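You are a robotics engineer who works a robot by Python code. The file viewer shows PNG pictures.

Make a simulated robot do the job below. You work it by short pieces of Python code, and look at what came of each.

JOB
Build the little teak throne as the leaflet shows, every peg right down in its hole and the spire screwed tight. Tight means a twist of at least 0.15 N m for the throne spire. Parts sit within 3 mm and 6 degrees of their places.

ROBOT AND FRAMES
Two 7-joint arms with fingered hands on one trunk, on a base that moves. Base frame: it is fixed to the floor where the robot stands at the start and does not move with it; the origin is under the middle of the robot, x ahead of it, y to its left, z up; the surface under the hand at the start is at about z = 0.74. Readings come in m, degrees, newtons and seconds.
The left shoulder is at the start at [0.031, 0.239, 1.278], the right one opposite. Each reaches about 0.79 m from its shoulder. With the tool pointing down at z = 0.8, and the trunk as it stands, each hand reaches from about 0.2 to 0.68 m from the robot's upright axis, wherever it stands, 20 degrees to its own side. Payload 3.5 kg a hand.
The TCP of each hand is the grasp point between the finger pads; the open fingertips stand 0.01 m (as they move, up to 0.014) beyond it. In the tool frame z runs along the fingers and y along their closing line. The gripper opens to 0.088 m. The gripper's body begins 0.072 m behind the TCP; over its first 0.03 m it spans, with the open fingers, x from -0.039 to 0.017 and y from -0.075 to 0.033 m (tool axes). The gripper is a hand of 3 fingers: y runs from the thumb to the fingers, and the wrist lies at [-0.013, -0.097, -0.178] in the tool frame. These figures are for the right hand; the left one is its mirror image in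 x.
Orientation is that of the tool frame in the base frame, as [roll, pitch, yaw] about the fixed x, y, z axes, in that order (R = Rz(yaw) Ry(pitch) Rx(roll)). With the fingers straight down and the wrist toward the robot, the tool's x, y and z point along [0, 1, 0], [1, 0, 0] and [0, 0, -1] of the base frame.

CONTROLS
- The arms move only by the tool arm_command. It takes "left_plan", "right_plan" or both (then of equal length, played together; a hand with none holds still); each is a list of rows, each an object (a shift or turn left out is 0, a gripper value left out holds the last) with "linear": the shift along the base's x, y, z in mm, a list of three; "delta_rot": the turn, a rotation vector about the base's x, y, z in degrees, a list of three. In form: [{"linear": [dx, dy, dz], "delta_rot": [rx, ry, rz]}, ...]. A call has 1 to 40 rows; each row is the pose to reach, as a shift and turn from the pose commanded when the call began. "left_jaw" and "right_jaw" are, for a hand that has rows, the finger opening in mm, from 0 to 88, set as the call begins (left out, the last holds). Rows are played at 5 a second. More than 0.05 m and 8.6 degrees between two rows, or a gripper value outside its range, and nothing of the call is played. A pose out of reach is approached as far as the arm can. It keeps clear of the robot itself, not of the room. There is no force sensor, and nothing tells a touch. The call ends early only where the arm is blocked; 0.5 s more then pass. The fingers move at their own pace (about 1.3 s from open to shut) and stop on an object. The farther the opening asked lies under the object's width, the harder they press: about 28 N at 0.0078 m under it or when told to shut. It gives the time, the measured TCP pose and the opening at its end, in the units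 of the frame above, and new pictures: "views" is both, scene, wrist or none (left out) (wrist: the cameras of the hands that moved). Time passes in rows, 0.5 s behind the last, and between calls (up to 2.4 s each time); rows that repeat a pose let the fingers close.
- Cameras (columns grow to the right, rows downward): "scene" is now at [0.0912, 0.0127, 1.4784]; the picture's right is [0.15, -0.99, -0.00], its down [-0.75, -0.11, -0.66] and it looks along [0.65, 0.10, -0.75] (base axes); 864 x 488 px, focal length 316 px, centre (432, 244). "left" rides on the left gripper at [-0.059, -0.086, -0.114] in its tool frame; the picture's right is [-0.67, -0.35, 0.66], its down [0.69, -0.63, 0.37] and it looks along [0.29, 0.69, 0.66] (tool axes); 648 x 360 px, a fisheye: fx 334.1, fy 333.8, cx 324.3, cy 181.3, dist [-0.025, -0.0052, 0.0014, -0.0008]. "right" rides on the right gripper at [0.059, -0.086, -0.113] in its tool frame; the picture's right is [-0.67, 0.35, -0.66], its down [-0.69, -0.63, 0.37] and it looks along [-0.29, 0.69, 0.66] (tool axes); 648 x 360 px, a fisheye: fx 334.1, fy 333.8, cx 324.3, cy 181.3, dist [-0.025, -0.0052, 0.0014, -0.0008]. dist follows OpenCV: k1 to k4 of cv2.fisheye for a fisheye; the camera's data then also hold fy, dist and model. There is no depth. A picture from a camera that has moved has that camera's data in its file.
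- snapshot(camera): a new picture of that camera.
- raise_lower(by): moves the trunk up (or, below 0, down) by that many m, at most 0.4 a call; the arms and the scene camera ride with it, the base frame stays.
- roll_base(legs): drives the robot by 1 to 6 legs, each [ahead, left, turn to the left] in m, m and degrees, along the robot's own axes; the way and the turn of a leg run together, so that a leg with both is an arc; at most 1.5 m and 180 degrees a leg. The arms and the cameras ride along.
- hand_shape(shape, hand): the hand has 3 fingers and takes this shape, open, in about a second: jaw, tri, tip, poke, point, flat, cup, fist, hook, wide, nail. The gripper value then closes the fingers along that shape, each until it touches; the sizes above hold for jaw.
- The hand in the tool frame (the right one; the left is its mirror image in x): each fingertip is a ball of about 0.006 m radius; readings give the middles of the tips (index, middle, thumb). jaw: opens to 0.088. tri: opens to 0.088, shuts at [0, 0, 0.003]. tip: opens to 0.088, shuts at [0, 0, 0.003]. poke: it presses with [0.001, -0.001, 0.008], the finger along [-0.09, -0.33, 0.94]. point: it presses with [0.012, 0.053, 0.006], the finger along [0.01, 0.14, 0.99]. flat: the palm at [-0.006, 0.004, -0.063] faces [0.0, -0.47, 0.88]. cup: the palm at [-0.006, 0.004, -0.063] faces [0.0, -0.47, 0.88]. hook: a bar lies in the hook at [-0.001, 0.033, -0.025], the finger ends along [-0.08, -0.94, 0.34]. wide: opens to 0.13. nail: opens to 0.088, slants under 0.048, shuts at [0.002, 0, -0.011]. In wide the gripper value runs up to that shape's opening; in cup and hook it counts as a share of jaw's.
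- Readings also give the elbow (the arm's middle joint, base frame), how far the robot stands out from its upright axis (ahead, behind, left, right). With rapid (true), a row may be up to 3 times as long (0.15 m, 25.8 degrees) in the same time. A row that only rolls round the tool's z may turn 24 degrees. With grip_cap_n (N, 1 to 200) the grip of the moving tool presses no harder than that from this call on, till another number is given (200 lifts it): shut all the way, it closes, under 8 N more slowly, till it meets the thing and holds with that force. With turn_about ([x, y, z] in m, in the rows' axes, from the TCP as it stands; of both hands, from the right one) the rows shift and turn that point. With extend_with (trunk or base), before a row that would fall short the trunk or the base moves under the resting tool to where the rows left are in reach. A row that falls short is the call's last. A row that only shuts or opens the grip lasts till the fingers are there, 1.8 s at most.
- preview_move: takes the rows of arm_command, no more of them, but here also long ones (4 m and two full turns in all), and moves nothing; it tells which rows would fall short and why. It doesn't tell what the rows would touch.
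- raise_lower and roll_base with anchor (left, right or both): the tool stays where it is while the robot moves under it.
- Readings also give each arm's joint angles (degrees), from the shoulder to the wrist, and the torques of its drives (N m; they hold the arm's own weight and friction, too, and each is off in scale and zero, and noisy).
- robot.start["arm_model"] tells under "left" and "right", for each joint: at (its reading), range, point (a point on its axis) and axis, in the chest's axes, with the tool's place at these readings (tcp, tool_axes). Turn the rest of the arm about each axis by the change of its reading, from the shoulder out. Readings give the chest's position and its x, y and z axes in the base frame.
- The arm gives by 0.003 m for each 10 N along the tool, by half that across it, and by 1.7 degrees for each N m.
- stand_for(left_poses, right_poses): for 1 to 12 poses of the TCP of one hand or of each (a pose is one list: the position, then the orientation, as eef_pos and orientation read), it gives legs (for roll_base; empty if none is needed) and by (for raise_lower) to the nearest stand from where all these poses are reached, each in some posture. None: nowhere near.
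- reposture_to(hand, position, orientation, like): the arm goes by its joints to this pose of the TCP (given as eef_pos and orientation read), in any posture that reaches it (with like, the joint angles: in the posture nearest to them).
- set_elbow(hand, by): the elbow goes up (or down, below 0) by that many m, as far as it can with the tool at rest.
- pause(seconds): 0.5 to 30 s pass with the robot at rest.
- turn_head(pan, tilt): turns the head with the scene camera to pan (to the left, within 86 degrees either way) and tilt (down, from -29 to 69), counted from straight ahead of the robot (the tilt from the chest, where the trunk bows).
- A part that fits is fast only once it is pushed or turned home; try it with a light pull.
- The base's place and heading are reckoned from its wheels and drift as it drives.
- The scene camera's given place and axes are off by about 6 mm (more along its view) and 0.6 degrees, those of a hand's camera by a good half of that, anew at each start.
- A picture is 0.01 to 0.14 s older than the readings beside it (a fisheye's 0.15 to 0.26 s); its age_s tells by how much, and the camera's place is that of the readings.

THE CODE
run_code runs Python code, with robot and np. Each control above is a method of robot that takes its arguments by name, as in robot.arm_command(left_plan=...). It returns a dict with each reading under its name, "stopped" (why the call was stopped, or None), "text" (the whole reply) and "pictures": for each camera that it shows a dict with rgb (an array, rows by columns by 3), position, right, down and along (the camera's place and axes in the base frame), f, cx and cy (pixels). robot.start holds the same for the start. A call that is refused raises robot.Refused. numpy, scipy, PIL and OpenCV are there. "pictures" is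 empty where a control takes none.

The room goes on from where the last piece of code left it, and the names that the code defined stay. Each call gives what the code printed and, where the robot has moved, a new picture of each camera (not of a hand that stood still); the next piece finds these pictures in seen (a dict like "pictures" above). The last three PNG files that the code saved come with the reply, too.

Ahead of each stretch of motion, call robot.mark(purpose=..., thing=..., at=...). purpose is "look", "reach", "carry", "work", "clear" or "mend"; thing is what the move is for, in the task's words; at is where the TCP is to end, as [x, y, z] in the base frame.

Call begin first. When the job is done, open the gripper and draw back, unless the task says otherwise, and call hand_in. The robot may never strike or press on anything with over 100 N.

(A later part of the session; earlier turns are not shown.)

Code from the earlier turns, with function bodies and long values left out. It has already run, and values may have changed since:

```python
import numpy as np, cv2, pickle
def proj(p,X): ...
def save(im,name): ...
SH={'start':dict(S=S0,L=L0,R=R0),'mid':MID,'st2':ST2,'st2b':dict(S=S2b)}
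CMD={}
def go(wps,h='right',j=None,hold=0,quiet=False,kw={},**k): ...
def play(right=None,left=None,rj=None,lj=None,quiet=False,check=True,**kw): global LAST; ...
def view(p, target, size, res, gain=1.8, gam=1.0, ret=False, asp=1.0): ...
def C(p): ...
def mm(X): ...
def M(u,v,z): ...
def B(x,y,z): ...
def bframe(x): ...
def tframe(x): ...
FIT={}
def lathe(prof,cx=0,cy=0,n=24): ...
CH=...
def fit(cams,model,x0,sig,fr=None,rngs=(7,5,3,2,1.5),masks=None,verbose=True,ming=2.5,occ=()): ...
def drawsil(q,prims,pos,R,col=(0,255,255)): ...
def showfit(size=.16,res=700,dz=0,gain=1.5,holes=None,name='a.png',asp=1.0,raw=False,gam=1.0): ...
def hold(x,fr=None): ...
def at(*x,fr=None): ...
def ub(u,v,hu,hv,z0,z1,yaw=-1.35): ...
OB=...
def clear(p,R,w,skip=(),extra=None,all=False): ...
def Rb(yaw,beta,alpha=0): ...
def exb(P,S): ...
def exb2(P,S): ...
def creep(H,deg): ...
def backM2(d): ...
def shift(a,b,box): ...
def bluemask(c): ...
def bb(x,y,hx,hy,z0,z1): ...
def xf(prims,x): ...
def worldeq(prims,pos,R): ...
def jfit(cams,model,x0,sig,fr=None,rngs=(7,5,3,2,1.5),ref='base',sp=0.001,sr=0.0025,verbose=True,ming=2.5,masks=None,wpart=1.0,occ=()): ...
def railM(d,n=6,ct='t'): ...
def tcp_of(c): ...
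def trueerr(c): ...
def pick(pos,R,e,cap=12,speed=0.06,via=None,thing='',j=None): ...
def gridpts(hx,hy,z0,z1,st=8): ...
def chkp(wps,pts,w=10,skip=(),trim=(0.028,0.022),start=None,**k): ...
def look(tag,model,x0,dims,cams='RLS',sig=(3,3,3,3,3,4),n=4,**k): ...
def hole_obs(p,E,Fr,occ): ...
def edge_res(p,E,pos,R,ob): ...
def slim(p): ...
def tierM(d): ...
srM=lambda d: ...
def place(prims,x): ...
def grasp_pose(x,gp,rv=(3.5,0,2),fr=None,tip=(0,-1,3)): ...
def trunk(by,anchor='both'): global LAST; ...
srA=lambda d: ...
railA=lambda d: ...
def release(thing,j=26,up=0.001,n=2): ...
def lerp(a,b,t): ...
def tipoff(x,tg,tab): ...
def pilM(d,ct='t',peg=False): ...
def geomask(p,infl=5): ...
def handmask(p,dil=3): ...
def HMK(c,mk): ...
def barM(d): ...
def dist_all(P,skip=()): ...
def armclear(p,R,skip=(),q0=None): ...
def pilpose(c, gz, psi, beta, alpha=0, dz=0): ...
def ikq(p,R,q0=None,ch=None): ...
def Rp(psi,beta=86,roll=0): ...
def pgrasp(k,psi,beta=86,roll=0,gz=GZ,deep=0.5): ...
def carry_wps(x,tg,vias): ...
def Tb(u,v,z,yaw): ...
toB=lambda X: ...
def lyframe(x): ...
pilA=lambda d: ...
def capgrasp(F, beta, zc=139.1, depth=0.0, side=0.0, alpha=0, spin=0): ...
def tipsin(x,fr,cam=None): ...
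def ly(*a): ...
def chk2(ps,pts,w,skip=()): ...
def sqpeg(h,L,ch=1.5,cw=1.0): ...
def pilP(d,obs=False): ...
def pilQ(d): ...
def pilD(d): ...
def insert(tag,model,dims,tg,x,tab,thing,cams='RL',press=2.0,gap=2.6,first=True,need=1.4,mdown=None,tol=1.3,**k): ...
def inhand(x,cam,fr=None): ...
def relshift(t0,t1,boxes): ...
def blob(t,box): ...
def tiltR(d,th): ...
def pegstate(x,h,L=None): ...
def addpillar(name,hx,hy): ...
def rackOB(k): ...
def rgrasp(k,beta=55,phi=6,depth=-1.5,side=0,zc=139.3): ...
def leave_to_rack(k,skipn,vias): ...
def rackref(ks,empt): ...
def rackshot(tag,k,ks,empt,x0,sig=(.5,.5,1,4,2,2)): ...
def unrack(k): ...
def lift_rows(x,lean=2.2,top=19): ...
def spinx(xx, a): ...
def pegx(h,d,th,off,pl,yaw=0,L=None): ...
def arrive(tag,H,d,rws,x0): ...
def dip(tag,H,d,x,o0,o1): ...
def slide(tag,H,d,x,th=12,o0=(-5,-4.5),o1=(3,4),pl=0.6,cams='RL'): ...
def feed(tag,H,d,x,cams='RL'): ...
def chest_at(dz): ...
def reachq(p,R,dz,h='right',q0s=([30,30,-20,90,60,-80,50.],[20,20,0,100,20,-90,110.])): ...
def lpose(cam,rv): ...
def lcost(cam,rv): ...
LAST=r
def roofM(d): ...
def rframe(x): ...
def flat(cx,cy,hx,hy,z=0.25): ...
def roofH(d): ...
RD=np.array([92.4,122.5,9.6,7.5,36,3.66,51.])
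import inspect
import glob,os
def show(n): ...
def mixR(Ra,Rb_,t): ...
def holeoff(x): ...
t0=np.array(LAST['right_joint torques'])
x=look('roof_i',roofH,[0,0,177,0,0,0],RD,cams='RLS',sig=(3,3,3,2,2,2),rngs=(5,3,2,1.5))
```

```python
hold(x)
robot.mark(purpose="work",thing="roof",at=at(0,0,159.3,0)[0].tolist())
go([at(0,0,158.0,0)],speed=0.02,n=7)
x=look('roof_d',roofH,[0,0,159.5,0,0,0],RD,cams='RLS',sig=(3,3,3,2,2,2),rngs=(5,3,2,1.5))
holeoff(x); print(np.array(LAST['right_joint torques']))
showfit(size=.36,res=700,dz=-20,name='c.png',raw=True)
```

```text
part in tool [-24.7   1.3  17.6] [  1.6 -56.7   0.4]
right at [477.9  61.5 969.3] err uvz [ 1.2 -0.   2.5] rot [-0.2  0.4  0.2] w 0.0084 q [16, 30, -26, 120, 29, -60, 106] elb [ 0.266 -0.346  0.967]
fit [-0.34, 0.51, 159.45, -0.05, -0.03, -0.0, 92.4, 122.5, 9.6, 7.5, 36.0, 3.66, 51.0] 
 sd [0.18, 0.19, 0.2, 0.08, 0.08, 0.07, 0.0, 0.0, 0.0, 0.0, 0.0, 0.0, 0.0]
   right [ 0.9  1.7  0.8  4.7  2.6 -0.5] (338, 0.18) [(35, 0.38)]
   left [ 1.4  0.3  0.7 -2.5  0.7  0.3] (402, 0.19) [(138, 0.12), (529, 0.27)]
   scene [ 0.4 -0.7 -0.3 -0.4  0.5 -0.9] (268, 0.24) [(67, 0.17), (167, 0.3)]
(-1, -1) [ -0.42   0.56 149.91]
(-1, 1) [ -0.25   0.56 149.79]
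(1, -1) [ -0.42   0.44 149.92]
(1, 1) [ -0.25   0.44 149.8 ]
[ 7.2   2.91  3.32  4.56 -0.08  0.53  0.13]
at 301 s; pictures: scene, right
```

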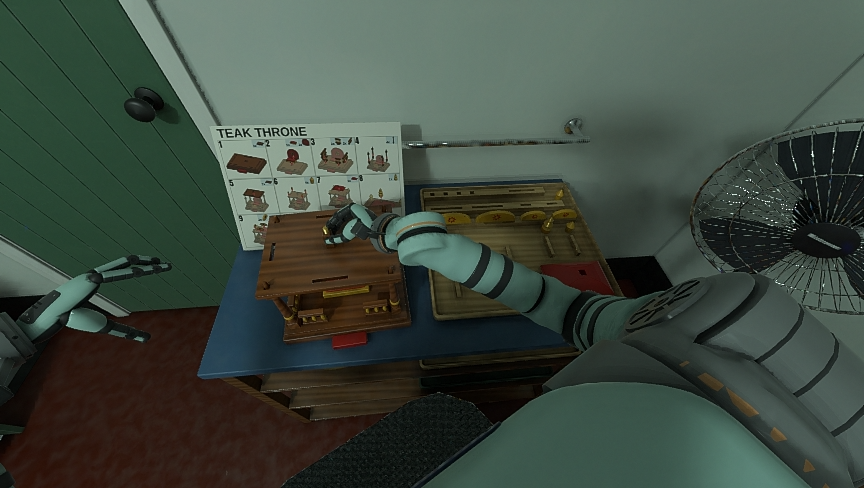

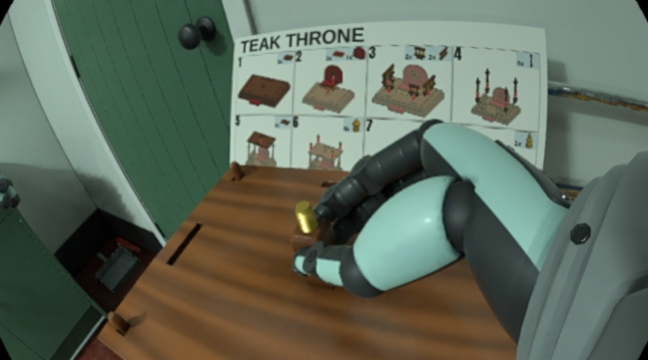

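View /workdir/runs/start0/c.png

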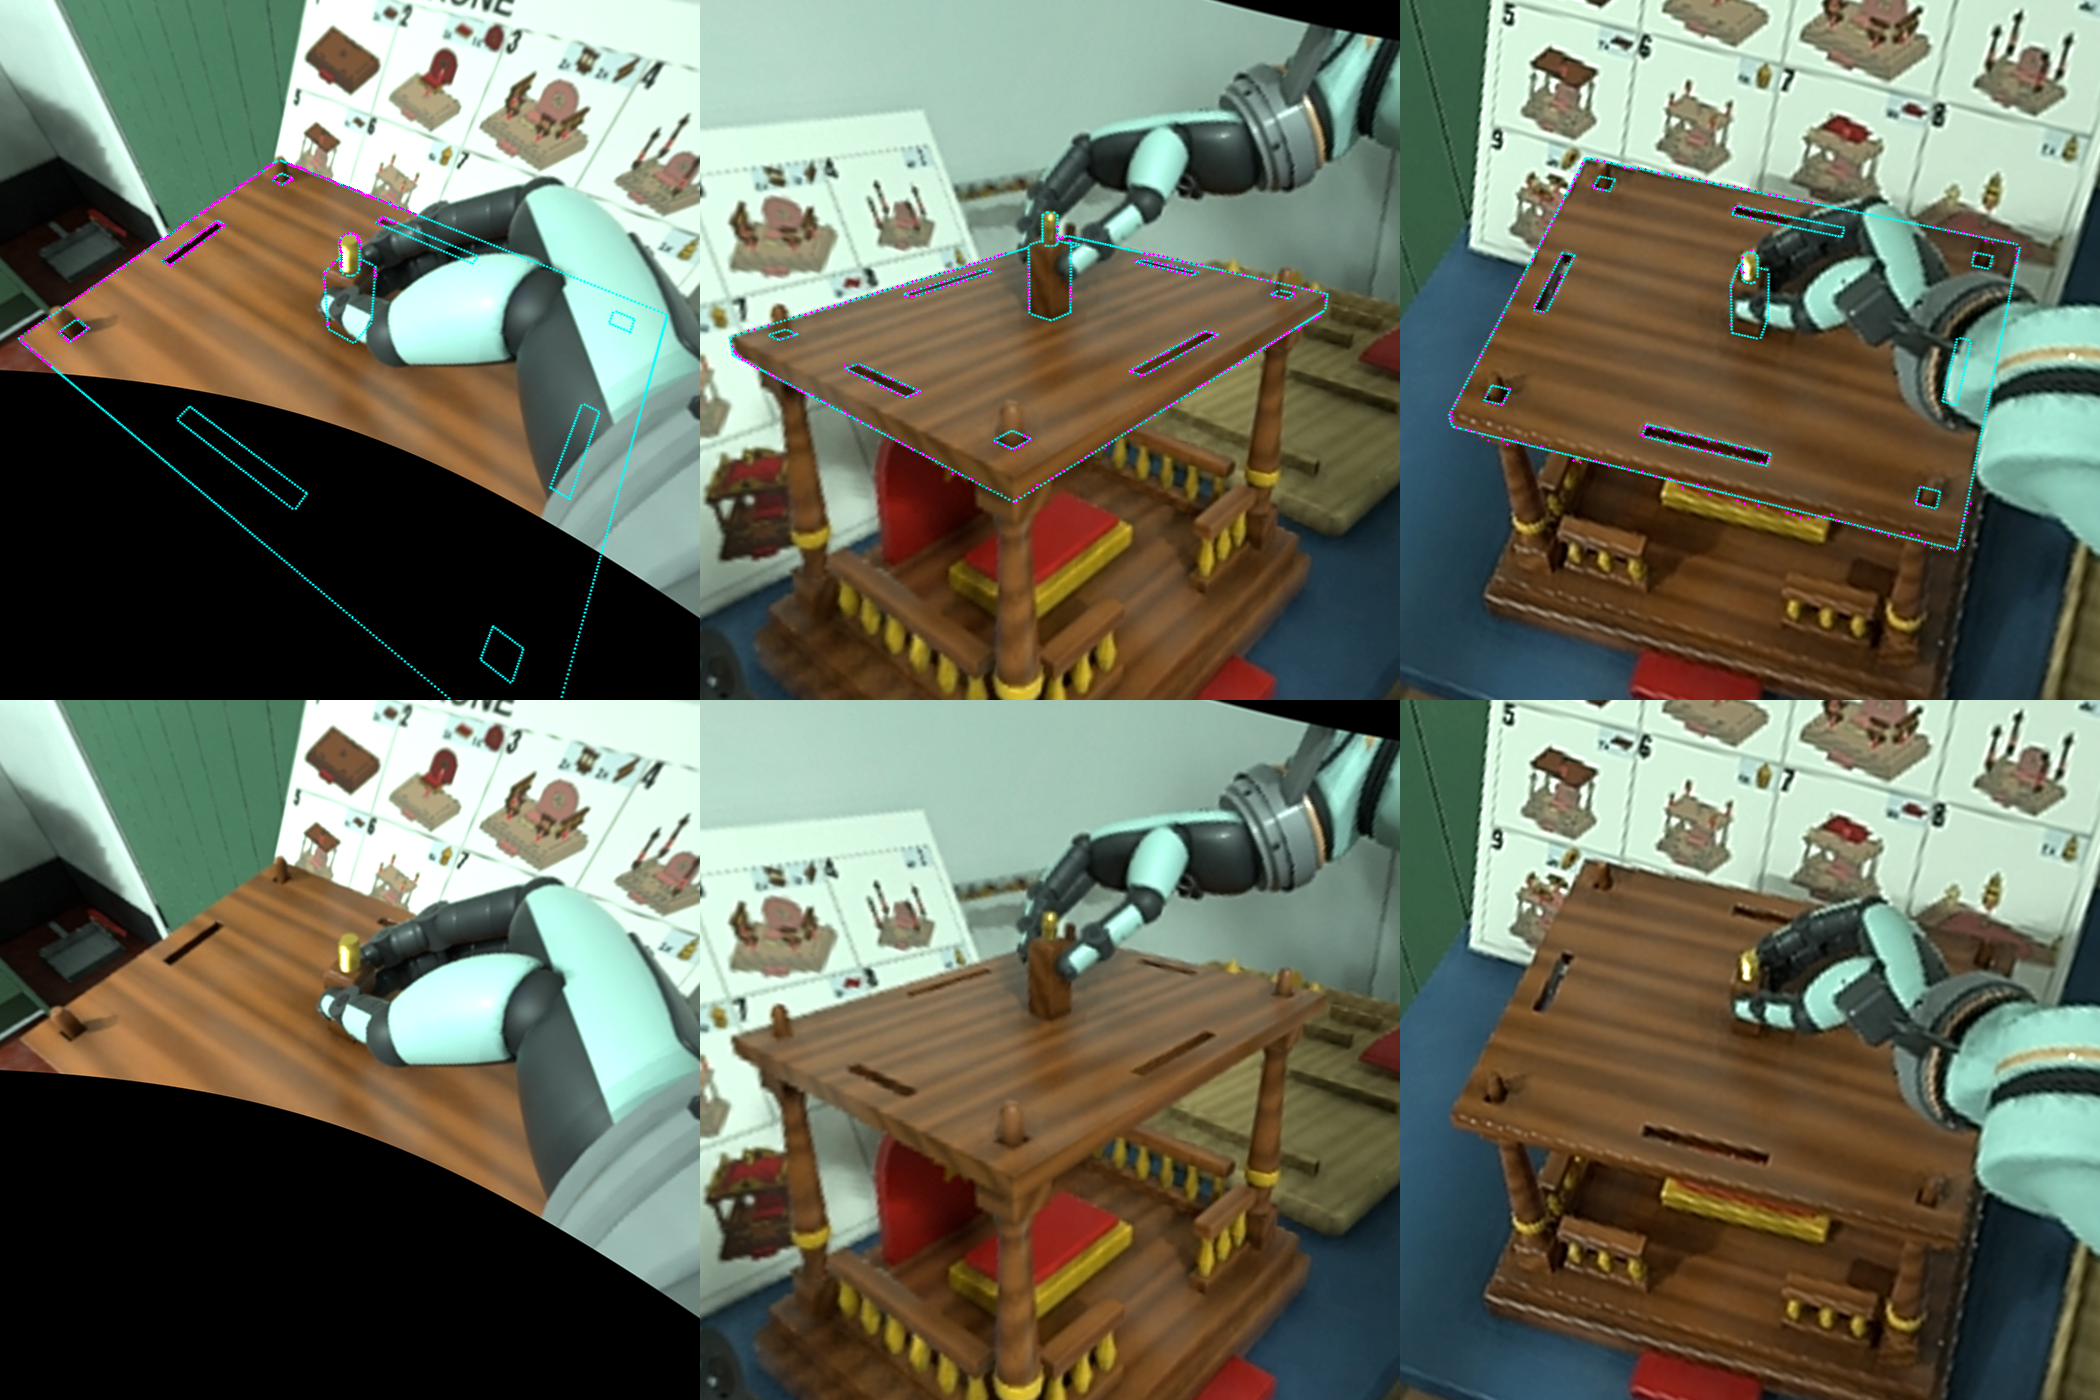

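```python
XROOF=x.copy()
FIN=[(418,-332),(417,-378),(621,-540),(744,-555)]
def bestviews(X,k=6,margin=25,cams='RLS'):
    out=[]
    for tag,o in SH.items():
        for c,p in o.items():
            if c not in cams: continue
            try:
                q=C(p); px=proj(q,X[None])[0]; H,W=q['rgb'].shape[:2]; d=X-q['position']
                if d@q['along']>0 and margin<px[0]<W-margin and margin<px[1]<H-margin:
                    out.append((round(np.linalg.norm(d)*1000),tag,c,px.round().astype(int).tolist()))
            except Exception as e: pass
    return sorted(out)[:k]
for f in FIN+[(627,-474.6),(468,-490)]:
    print(f,bestviews(M(*f,770),10))
print(list(SH.keys()))
```

```text
(418, -332) [(456, 'start', 'R', [165, 214]), (529, 'back_pre', 'S', [587, 217]), (529, 'back_up', 'S', [587, 218]), (641, 'back_up2', 'S', [540, 256]), (643, 'back_i3', 'S', [540, 256]), (643, 'back_i4', 'S', [540, 256]), (643, 'lr2_h', 'S', [540, 256]), (643, 'lr2_h2', 'S', [540, 256]), (643, 'lr2_h3', 'S', [540, 256]), (643, 'lr2_h4', 'S', [540, 256])]
(417, -378) [(466, 'start', 'R', [195, 226]), (558, 'back_pre', 'S', [613, 218]), (558, 'back_up', 'S', [613, 218]), (663, 'back_up2', 'S', [563, 255]), (665, 'back_i3', 'S', [563, 255]), (665, 'lr2_h', 'S', [562, 255]), (665, 'lr2_h2', 'S', [562, 255]), (665, 'lr2_h3', 'S', [562, 255]), (665, 'lr2_h4', 'S', [562, 255]), (665, 'lr2_i2', 'S', [562, 255])]
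(621, -540) [(215, 'seat_pre', 'R', [393, 217]), (261, 'seat_up', 'R', [321, 241]), (286, 'w3', 'R', [327, 240]), (458, 'p3_g', 'R', [538, 162]), (459, 'p3_pre', 'R', [522, 170]), (490, 'p2_g', 'R', [537, 145]), (493, 'p2_pre', 'R', [522, 152]), (533, 'p1_g', 'R', [513, 138]), (538, 'p1_pre', 'R', [501, 145]), (624, 'start', 'R', [302, 155])]
(744, -555) [(239, 'sr2_pre', 'R', [302, 264]), (256, 'back_pre', 'R', [375, 259]), (283, 'sr1_pre', 'R', [374, 314]), (297, 'back_up2', 'R', [399, 298]), (316, 'seat_pre', 'R', [428, 133]), (322, 'p4_pre', 'R', [604, 128]), (350, 'seat_up', 'R', [372, 161]), (375, 'w3', 'R', [374, 165]), (450, 'w2', 'R', [438, 296]), (463, 'p3_g', 'R', [452, 142])]
(627, -474.6) [(178, 'sr2_pre', 'R', [106, 334]), (195, 'seat_pre', 'R', [329, 137]), (245, 'seat_up', 'R', [264, 178]), (269, 'w3', 'R', [276, 183]), (274, 'r_pre', 'R', [599, 205]), (296, 'r_up', 'R', [609, 230]), (405, 'p3_g', 'R', [537, 195]), (408, 'p3_pre', 'R', [519, 203]), (435, 'p2_g', 'R', [536, 173]), (439, 'p2_pre', 'R', [520, 180])]
(468, -490) [(499, 'p2_pre', 'R', [620, 192]), (525, 'start', 'R', [267, 220]), (546, 'p1_g', 'R', [601, 181]), (546, 'p1_pre', 'R', [589, 187]), (655, 'back_pre', 'S', [662, 191]), (655, 'back_up', 'S', [662, 191]), (746, 'back_up2', 'S', [605, 230]), (748, 'lr2_h2', 'S', [604, 231]), (748, 'lr2_h3', 'S', [604, 231]), (748, 'lr2_h4', 'S', [604, 231])]
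['start', 'mid', 'st2', 'st2b', 'low', 'low2', 'w1', 'w2', 'w3', 'seat_pre', 'seat_up', 'seat_h', 'seat_in', 'seat_pull', 'seat_in2', 'seat_pull2', 'prof', 'back_pre', 'back_g', 'back_up', 'back_up2', 'back_h', 'back_i', 'back_i2', 'back_i3', 'back_i4', 'lr2_pre', 'lr2_g', 'lr2_h', 'lr2_h2', 'lr2_i', 'lr2_h3', 'lr2_h4', 'lr2_i2', 'lr2_i3', 'lr2_d', 'sr1_pre', 'sr1_h', 'sr1_h2', 'sr1_i', 'sr1_i2', 'sr1_d', 'sr2_pre', 'sr2_h', 'sr2_h2', 'sr2_i', 'sr2_d', 'lr1_pre', 'lr1_h', 'lr1_h2', 'lr1_w', 'lr1_h3', 'lr1_i', 'lr1_d', 'c2_0', 'p4_pre', 'p4_g', 'p4_up', 'p4_h', 'p4_fall', 'p4_pre2', 'p4_g2', 'p4_h2', 'p4_i', 'p4_h3', 'p4_h4', 'p4_h5', 'p4_h6', 'p4_i2', 'p4_i3', 'p4_t', 'p4_t2', 'p4_d', 'p3_pre', 'p3_g', 'p3_h', 'p3_t', 'p3_h2', 'p3_t2', 'p3_d', 'p2_pre', 'p2_g', 'p2_h', 'p2_t', 'p2_h2', 'p2_t2', 'p2_t3', 'p2_d', 'p1_pre', 'p1_g', 'p1_h', 'p1_h2', 'p1_t', 'p1_d', 'r_pre', 'r_g', 'r_up', 'roof_h', 'roof_h2', 'roof_i', 'roof_d']
at 301 s; pictures: none, as the robot has not moved
```

```python
def vw(tag,c,X,size=.08,res=500,gain=1.6,gam=1.0): return view(C(SH[tag][c]),X,size,res,gain=gain,gam=gam,ret=True)
def sheet(vs,name,nc=3):
    ims=[v['rgb'] if isinstance(v,dict) else v for v in vs]
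    while len(ims)%nc: ims.append(np.zeros_like(ims[0]))
    save(np.vstack([np.hstack(ims[i:i+nc]) for i in range(0,len(ims),nc)]),name)
vs=[vw('seat_pre','R',M(621,-540,770)),vw('w3','R',M(621,-540,770)),vw('sr2_pre','R',M(744,-555,770)),vw('back_pre','R',M(744,-555,770)),
    vw('seat_pre','R',M(627,-474.6,780)),vw('r_pre','R',M(627,-474.6,780)),vw('w3','R',M(627,-474.6,780)),vw('sr2_pre','R',M(627,-474.6,780))]
sheet(vs,'d.png',4)
```

```text
at 301 s; pictures: d.png
```

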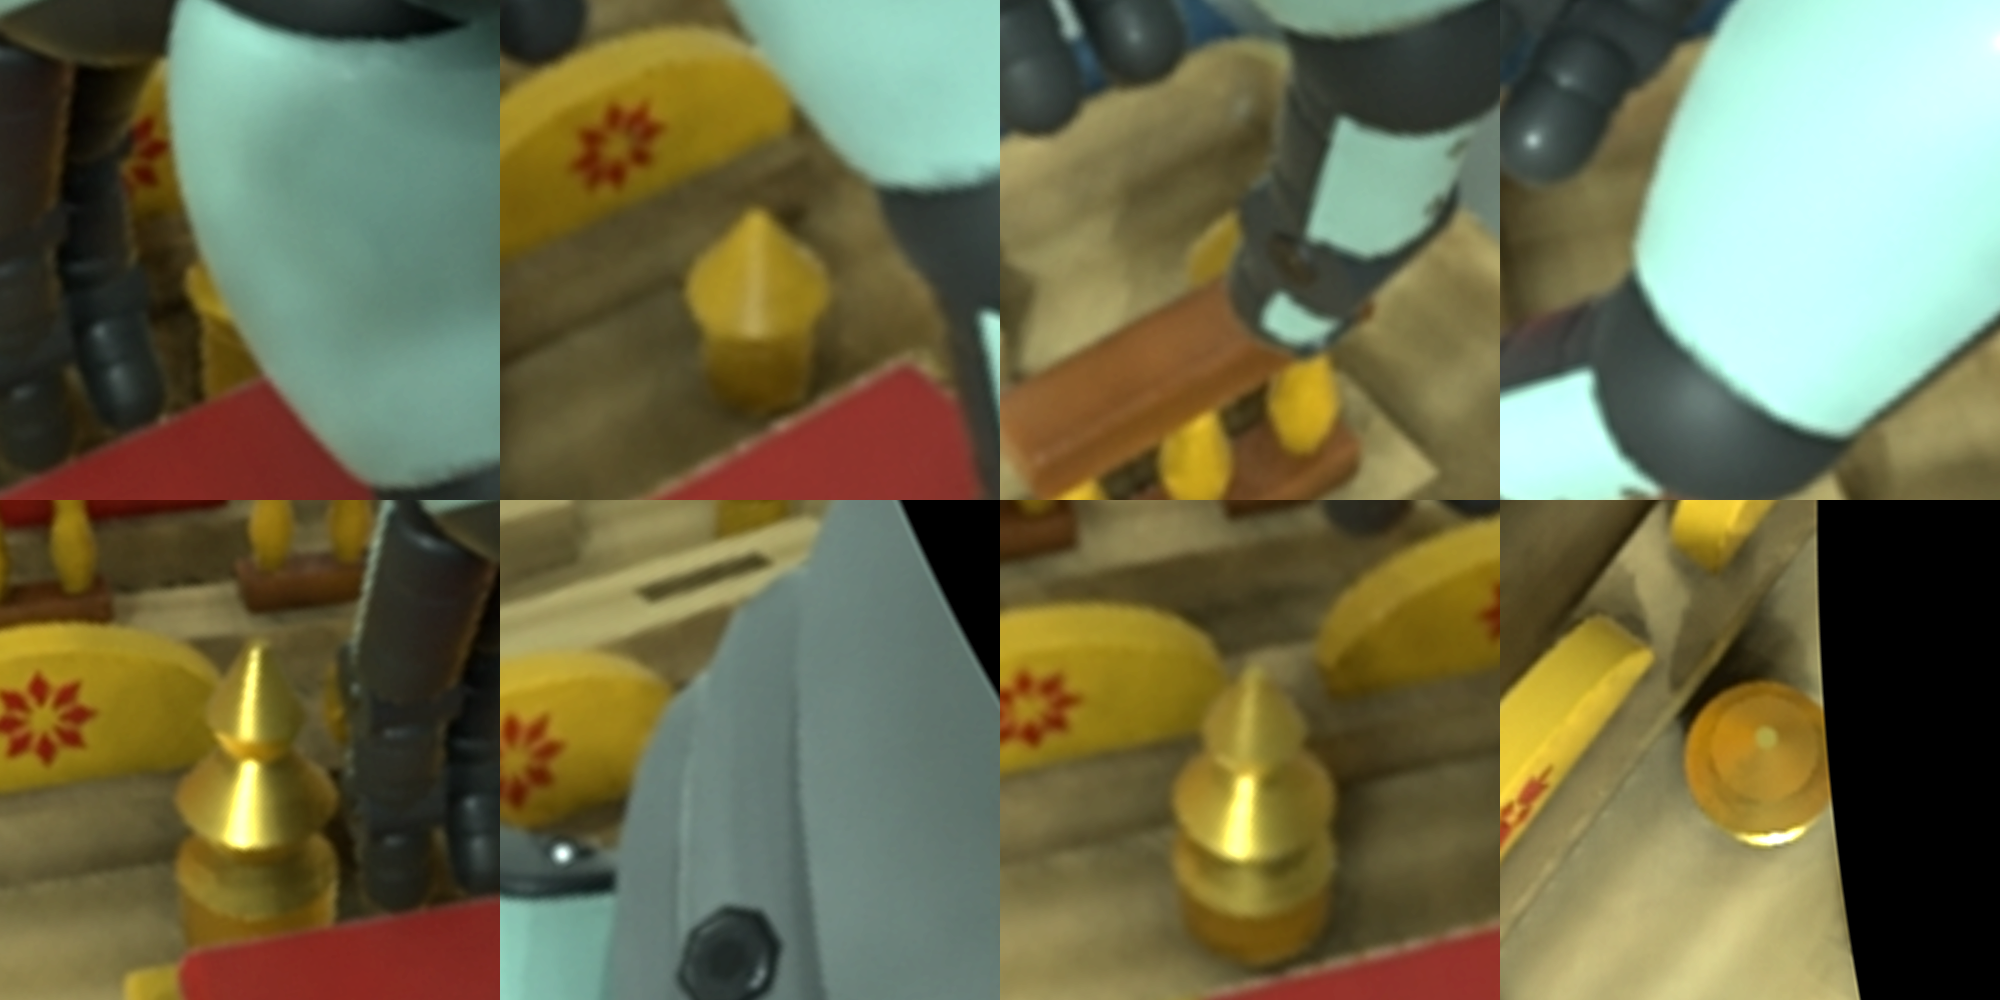

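View /workdir/runs/start0/d.png

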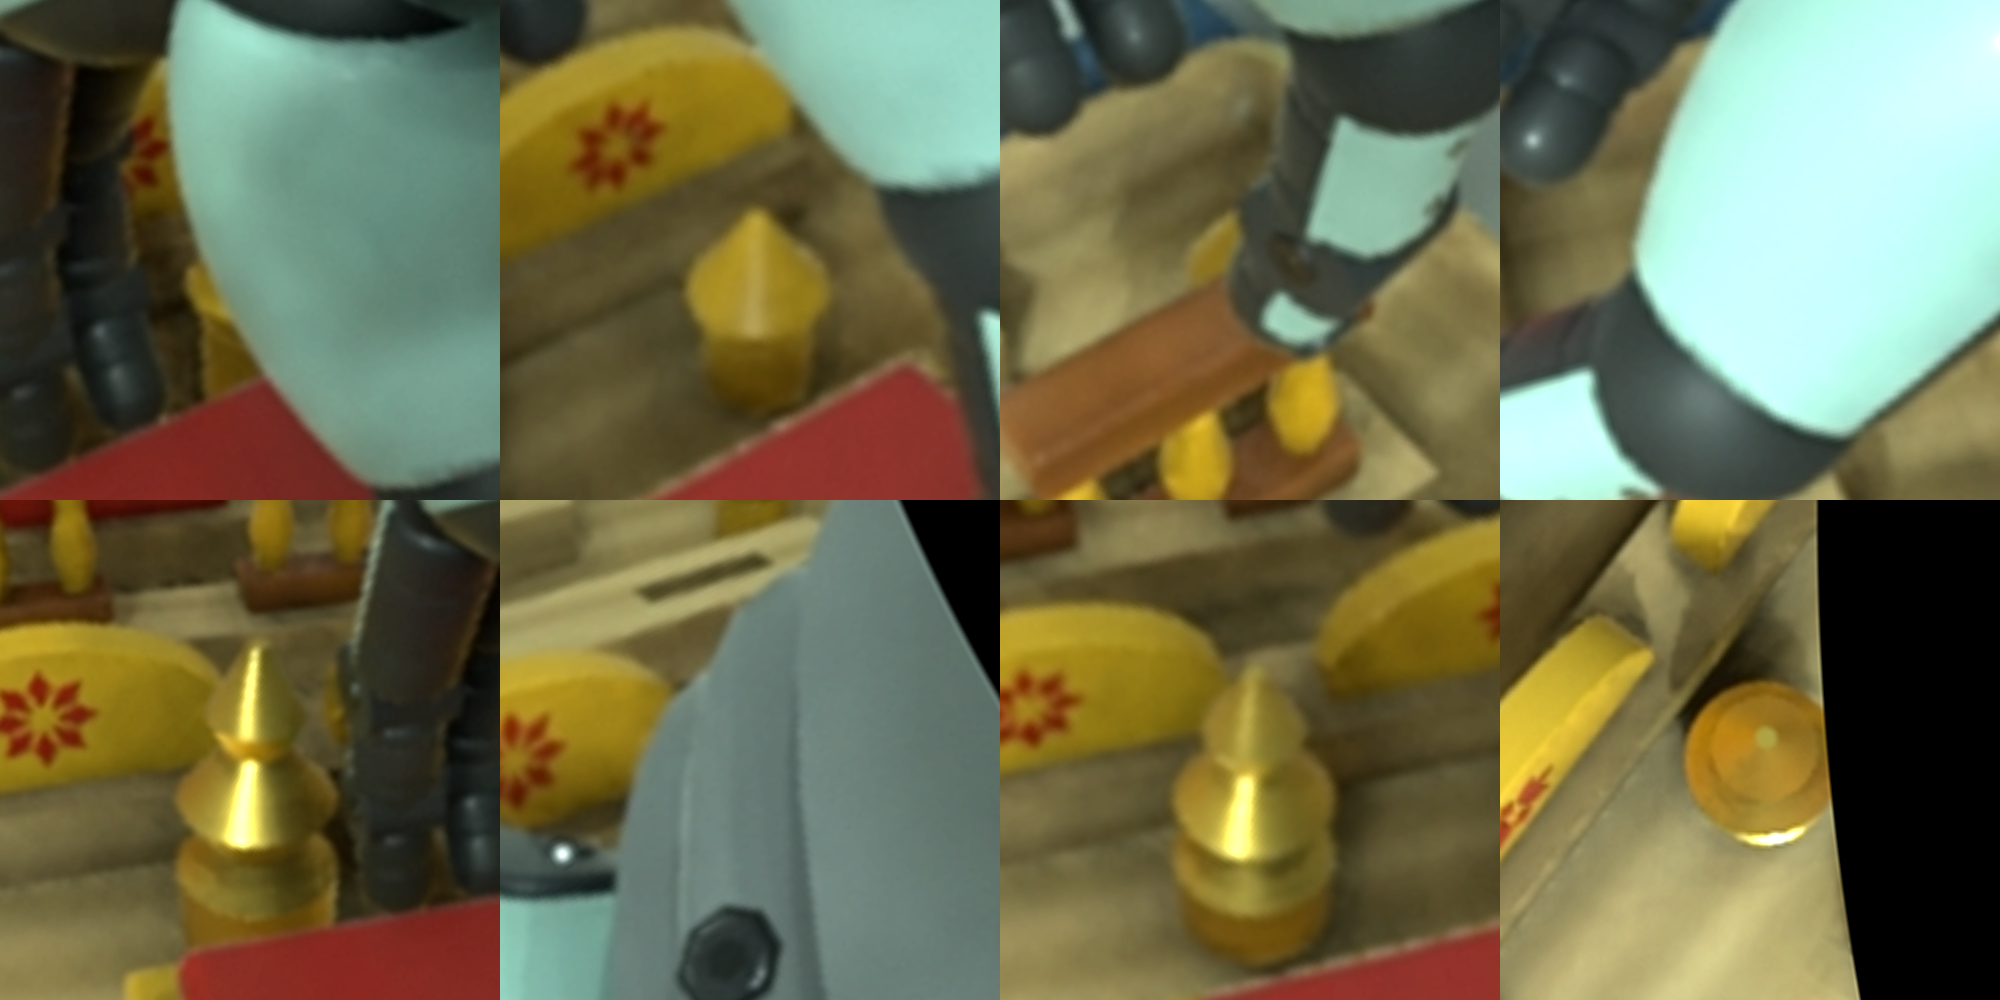

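```python
_cnt=[0]
def nm():
    _cnt[0]+=1; return f'v{_cnt[0]}.png'
vs=[vw('seat_up','R',M(621,-540,770),.06),vw('w3','R',M(621,-540,770),.06),vw('p3_pre','R',M(621,-540,770),.06),vw('p4_pre','R',M(744,-555,770),.06),
    vw('seat_pre','R',M(744,-555,770),.06),vw('start','R',M(418,-355,770),.09),vw('roof_d','L',M(744,-555,770),.1),vw('p1_pre','R',M(621,-540,770),.06)]
sheet(vs,nm(),4)
```

```text
at 301 s; pictures: v1.png
```

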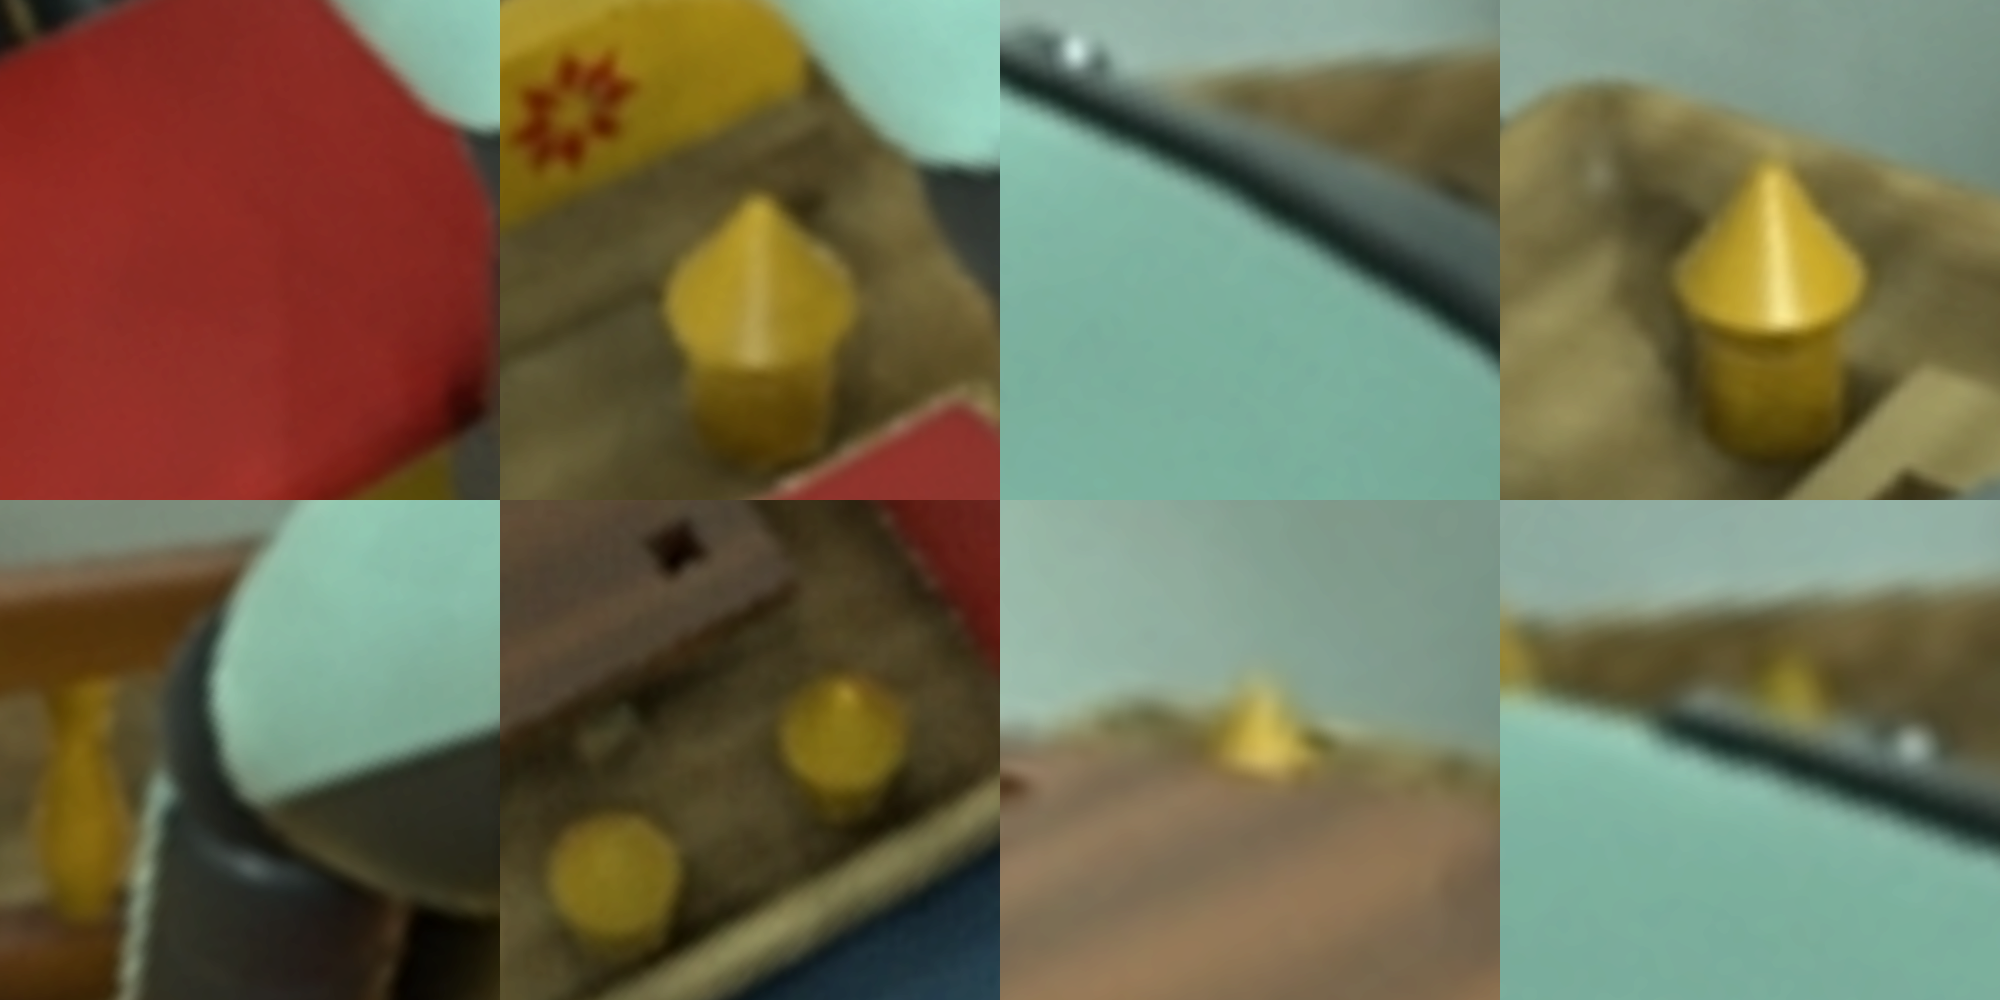

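```python
print(CH); show('fit'); show('C')
show('sil_samples'); show('sil_res')
```

```text
{'y': array([-0.55,  1.  , -0.45]), 'r': array([ 1. , -1.5,  0. ]), 'k': array([-0.33, -0.33, -0.33]), 'w': array([0.33, 0.33, 0.33]), 't': array([ 1., -1.,  0.]), 'b': array([ 1.,  0., -1.])}
# lib6.py
# lib6.py
# lib6.py
at 301 s; pictures: none, as the robot has not moved
```

```python
CH['g']=np.array([0.6,0.4,-1.0])   # gold/yellow against wood
def finM(d):
    rb,hb,rf,hf,rt,ht=d[:6]
    return [(lathe([(rb,0),(rb,hb)],n=20),'g'),(lathe([(rb*0.72,hb),(rf,hf),(rt,ht)],n=20),'g')]
FD=[8.7,16,11.3,21,1.2,38]
SB=SH['roof_d']['S']
xs=fit([C(SH['p4_pre']['R']),C(SB),C(SH['r_up']['S']) if 'S' in SH['r_up'] else C(SH['roof_i']['S'])],finM,[744,-555,750.5,0,0,0]+FD,[5,5,1,0,0,0,1,1,1,3,.5,3],fr=tframe,rngs=(5,3,2,1.5),ming=2)
showfit(size=.07,res=500,dz=18,name=nm())
xs2=fit([C(SH['w3']['R']),C(SH['seat_pre']['R']),C(SH['start']['R'])],finM,[621,-540,750.5,0,0,0]+FD,[5,5,1,0,0,0,1,1,1,3,.5,3],fr=tframe,rngs=(5,3,2,1.5),ming=2)
showfit(size=.07,res=500,dz=18,name=nm())
```

```text
fit [739.94, -553.56, 748.89, 0.0, 0.0, 0.0, 8.34, 16.0, 10.79, 18.49, 1.21, 34.78] 
 sd [0.61, 0.98, 0.8, 0.0, 0.0, 0.0, 0.24, 1.0, 0.22, 0.59, 0.44, 0.89] [(58, 0.2), (18, 0.48), (19, 0.45)]
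fit [614.3, -536.48, 750.48, 0.0, 0.0, 0.0, 8.67, 16.0, 10.98, 17.7, 1.06, 35.61] 
 sd [0.64, 0.49, 0.79, 0.0, 0.0, 0.0, 0.15, 1.0, 0.15, 0.55, 0.48, 1.89] [(45, 0.2), (23, 0.15)]
at 301 s; pictures: v2.png, v3.png
```

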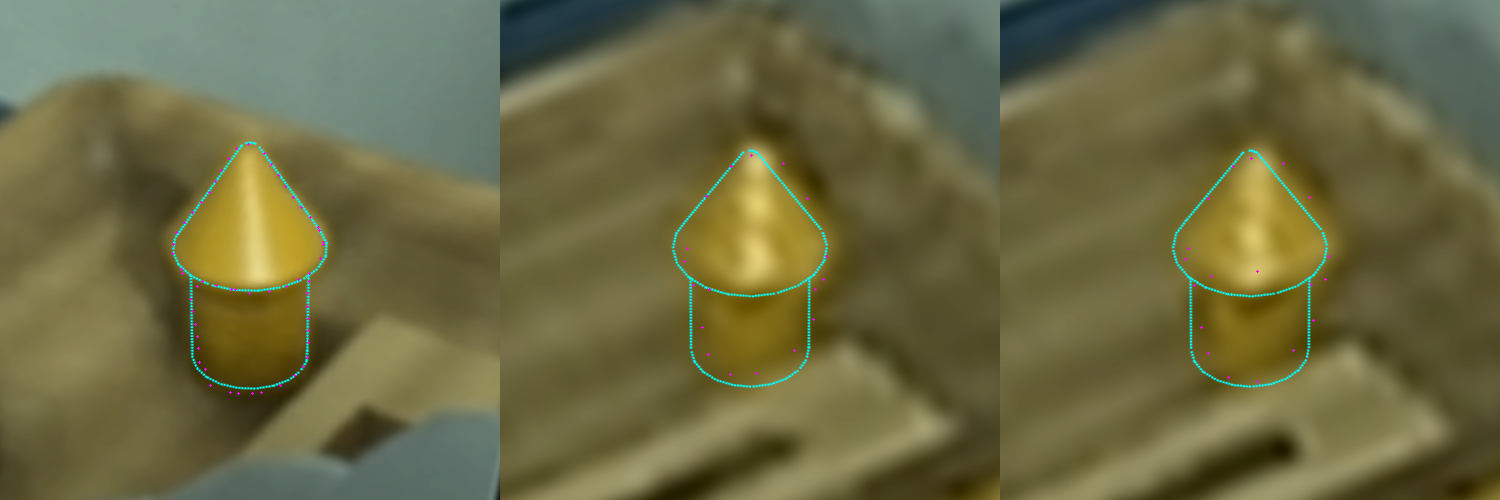

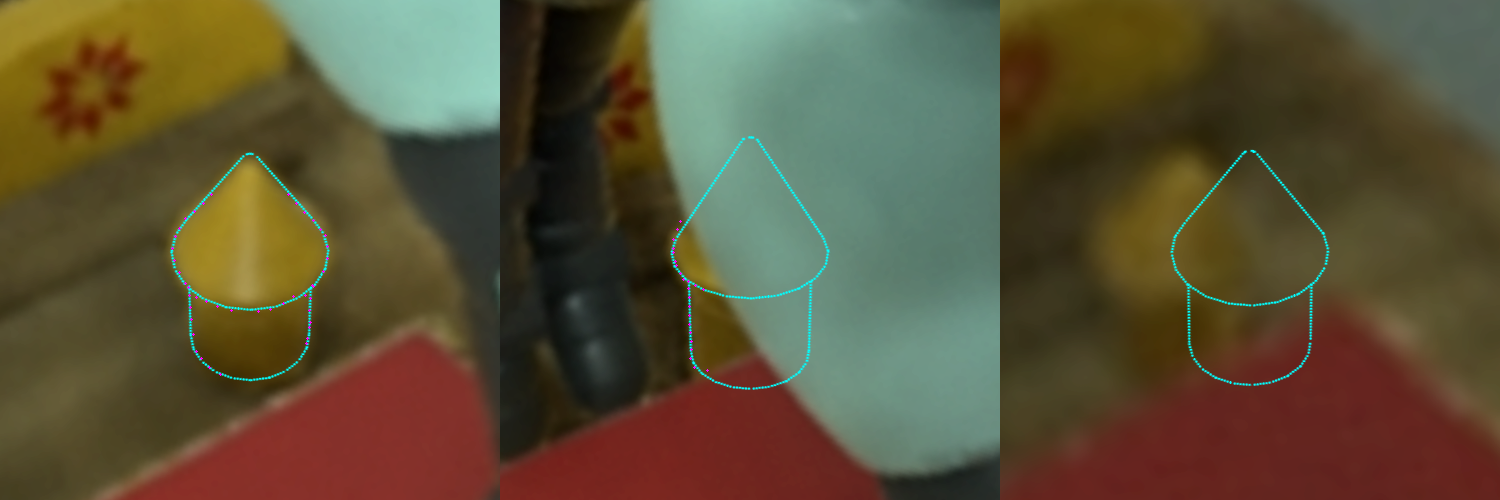

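```python
FD=[8.6,15,11.2,19,1.2,35.3]
def scn(tag): 
    jfit([C(SH[tag]['S'])],None,np.zeros(6),np.zeros(6),verbose=False); return FIT['cams'][0]
cs=[scn(t) for t in ['r_up','r_pre'] if 'S' in SH[t]]+[C(SH['back_pre']['S'])]
XF={}
for i,f in enumerate([(418,-332),(417,-378)]):
    XF[i+1]=fit(cs,finM,[*f,750,0,0,0]+FD,[5,5,0.3,0,0,0]+[0]*6,fr=tframe,rngs=(4,3,2,1.5),ming=1.5)
vs=[view(c,M(418,-355,760),.2,700,gain=2.2,ret=True) for c in cs]
for q in vs:
    for i in XF: drawsil(q,finM(FD),*tframe(XF[i]))
    for uu in (383,393):
        P=proj(q,np.array([M(uu+0.0236*(v+363),v,765) for v in (-420,-290)])); cv2.line(q['rgb'],tuple(P[0].astype(int)),tuple(P[1].astype(int)),(255,0,0),1)
sheet(vs,nm(),len(vs))
```

```text
fit [414.39, -332.24, 749.97, 0.0, 0.0, 0.0, 8.6, 15.0, 11.2, 19.0, 1.2, 35.3] 
 sd [0.83, 0.64, 0.3, 0.0, 0.0, 0.0, 0.0, 0.0, 0.0, 0.0, 0.0, 0.0] [(7, 0.2), (8, 0.2), (7, 1.17)]
fit [407.56, -376.22, 749.87, 0.0, 0.0, 0.0, 8.6, 15.0, 11.2, 19.0, 1.2, 35.3] 
 sd [0.29, 0.39, 0.29, 0.0, 0.0, 0.0, 0.0, 0.0, 0.0, 0.0, 0.0, 0.0] [(22, 0.33), (22, 0.31), (36, 0.22)]
at 301 s; pictures: none, as the robot has not moved
```

```python
def nm():
    _cnt[0]+=1; return f'zz{_cnt[0]}.png'
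sheet(vs,nm(),len(vs))
```

```text
at 301 s; pictures: none, as the robot has not moved
```

```python
print([(f,os.path.getsize(f)) for f in sorted(glob.glob('*.png'),key=os.path.getmtime)[-6:]])
```

```text
[('d.png', 1288305), ('v1.png', 969666), ('v2.png', 511853), ('v3.png', 433583), ('v4.png', 939795), ('zz5.png', 939795)]
at 301 s; pictures: none, as the robot has not moved
```

View /workdir/runs/start0/zz5.png

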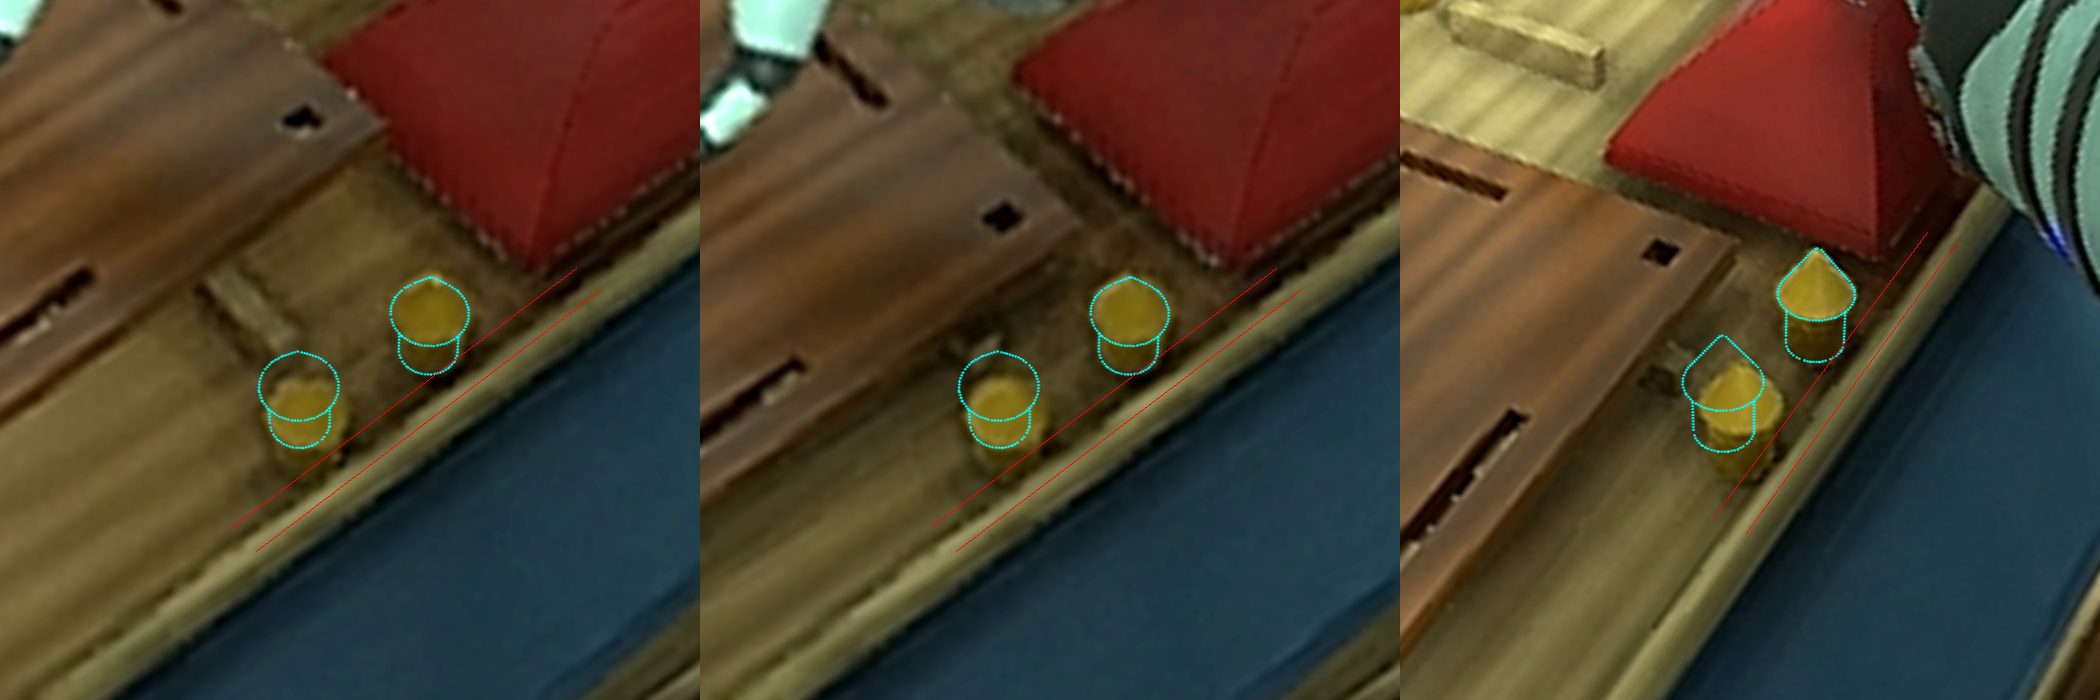

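```python
XF[1]=fit(cs,finM,[407,-332,750,0,0,0]+FD,[5,5,0.3,0,0,0]+[0]*6,fr=tframe,rngs=(4,3,2,1.5),ming=1.5)
showfit(size=.12,res=600,dz=15,name=nm(),gain=2.2)
# obstacles
for i,f in ((1,XF[1]),(2,XF[2]),(3,xs2),(4,xs)): OB[f'fin{i}']=ub(f[0],f[1],10.5,10.5,750,786)
OB['roof']=bb(0,0,92.4,122.5,148,158); OB['post']=bb(0,0,7.5,7.5,158,194); OB['stud']=bb(0,0,4,4,194,209)
print(OB['roof'],OB['GBR'],mm(B(0,0,159.3)))
OB['rimF']=ub(377,-363,5,228,740,768)
print(clear(*CMD['right'],40,all=True))
def fingrasp(x,yaw,zc=9.5,beta=0,alpha=0):
    R=Rb(yaw,beta,alpha); return M(x[0],x[1],x[2]+zc)-R@np.array([-1.7,0,3.2])/1000,R
for yaw in (30,45,60,75,90):
    p,R=fingrasp(XF[1],yaw); print(yaw,clear(p,R,32,skip=('fin1','tray','table'),all=True),reachq(p,R,-0.05))
```

```text
fit [405.92, -326.67, 749.89, 0.0, 0.0, 0.0, 8.6, 15.0, 11.2, 19.0, 1.2, 35.3] 
 sd [0.28, 0.38, 0.29, 0.0, 0.0, 0.0, 0.0, 0.0, 0.0, 0.0, 0.0, 0.0] [(18, 0.37), (19, 0.4), (36, 0.19)]
([np.float64(478.7), np.float64(62.7), 933.2], [92.4, 122.5, 5.0], np.float64(2.750040680256625)) ([np.float64(558.7), np.float64(-38.5), 942.2], [4, 4, 12.0], np.float64(2.750040680256625)) [478.7  62.7 937.9]
[('post', np.float64(9.9)), ('roof', np.float64(13.6)), ('stud', np.float64(13.9)), ('GFR', np.float64(35.2))]
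30 [('rimF', np.float64(-6.0)), ('fin2', np.float64(24.7)), ('dome', np.float64(72.7)), ('crest2', np.float64(204.1))]  31
45 [('rimF', np.float64(-3.7)), ('fin2', np.float64(16.7)), ('dome', np.float64(68.6)), ('crest2', np.float64(208.2))]  34
60 [('rimF', np.float64(1.0)), ('fin2', np.float64(8.6)), ('dome', np.float64(60.6)), ('base', np.float64(206.9))]  37
75 [('fin2', np.float64(1.7)), ('rimF', np.float64(7.4)), ('dome', np.float64(53.5)), ('base', np.float64(205.0))]  42
90 [('fin2', np.float64(-0.6)), ('rimF', np.float64(7.8)), ('dome', np.float64(48.2)), ('spire', np.float64(191.4))]  46
at 301 s; pictures: zz6.png
```

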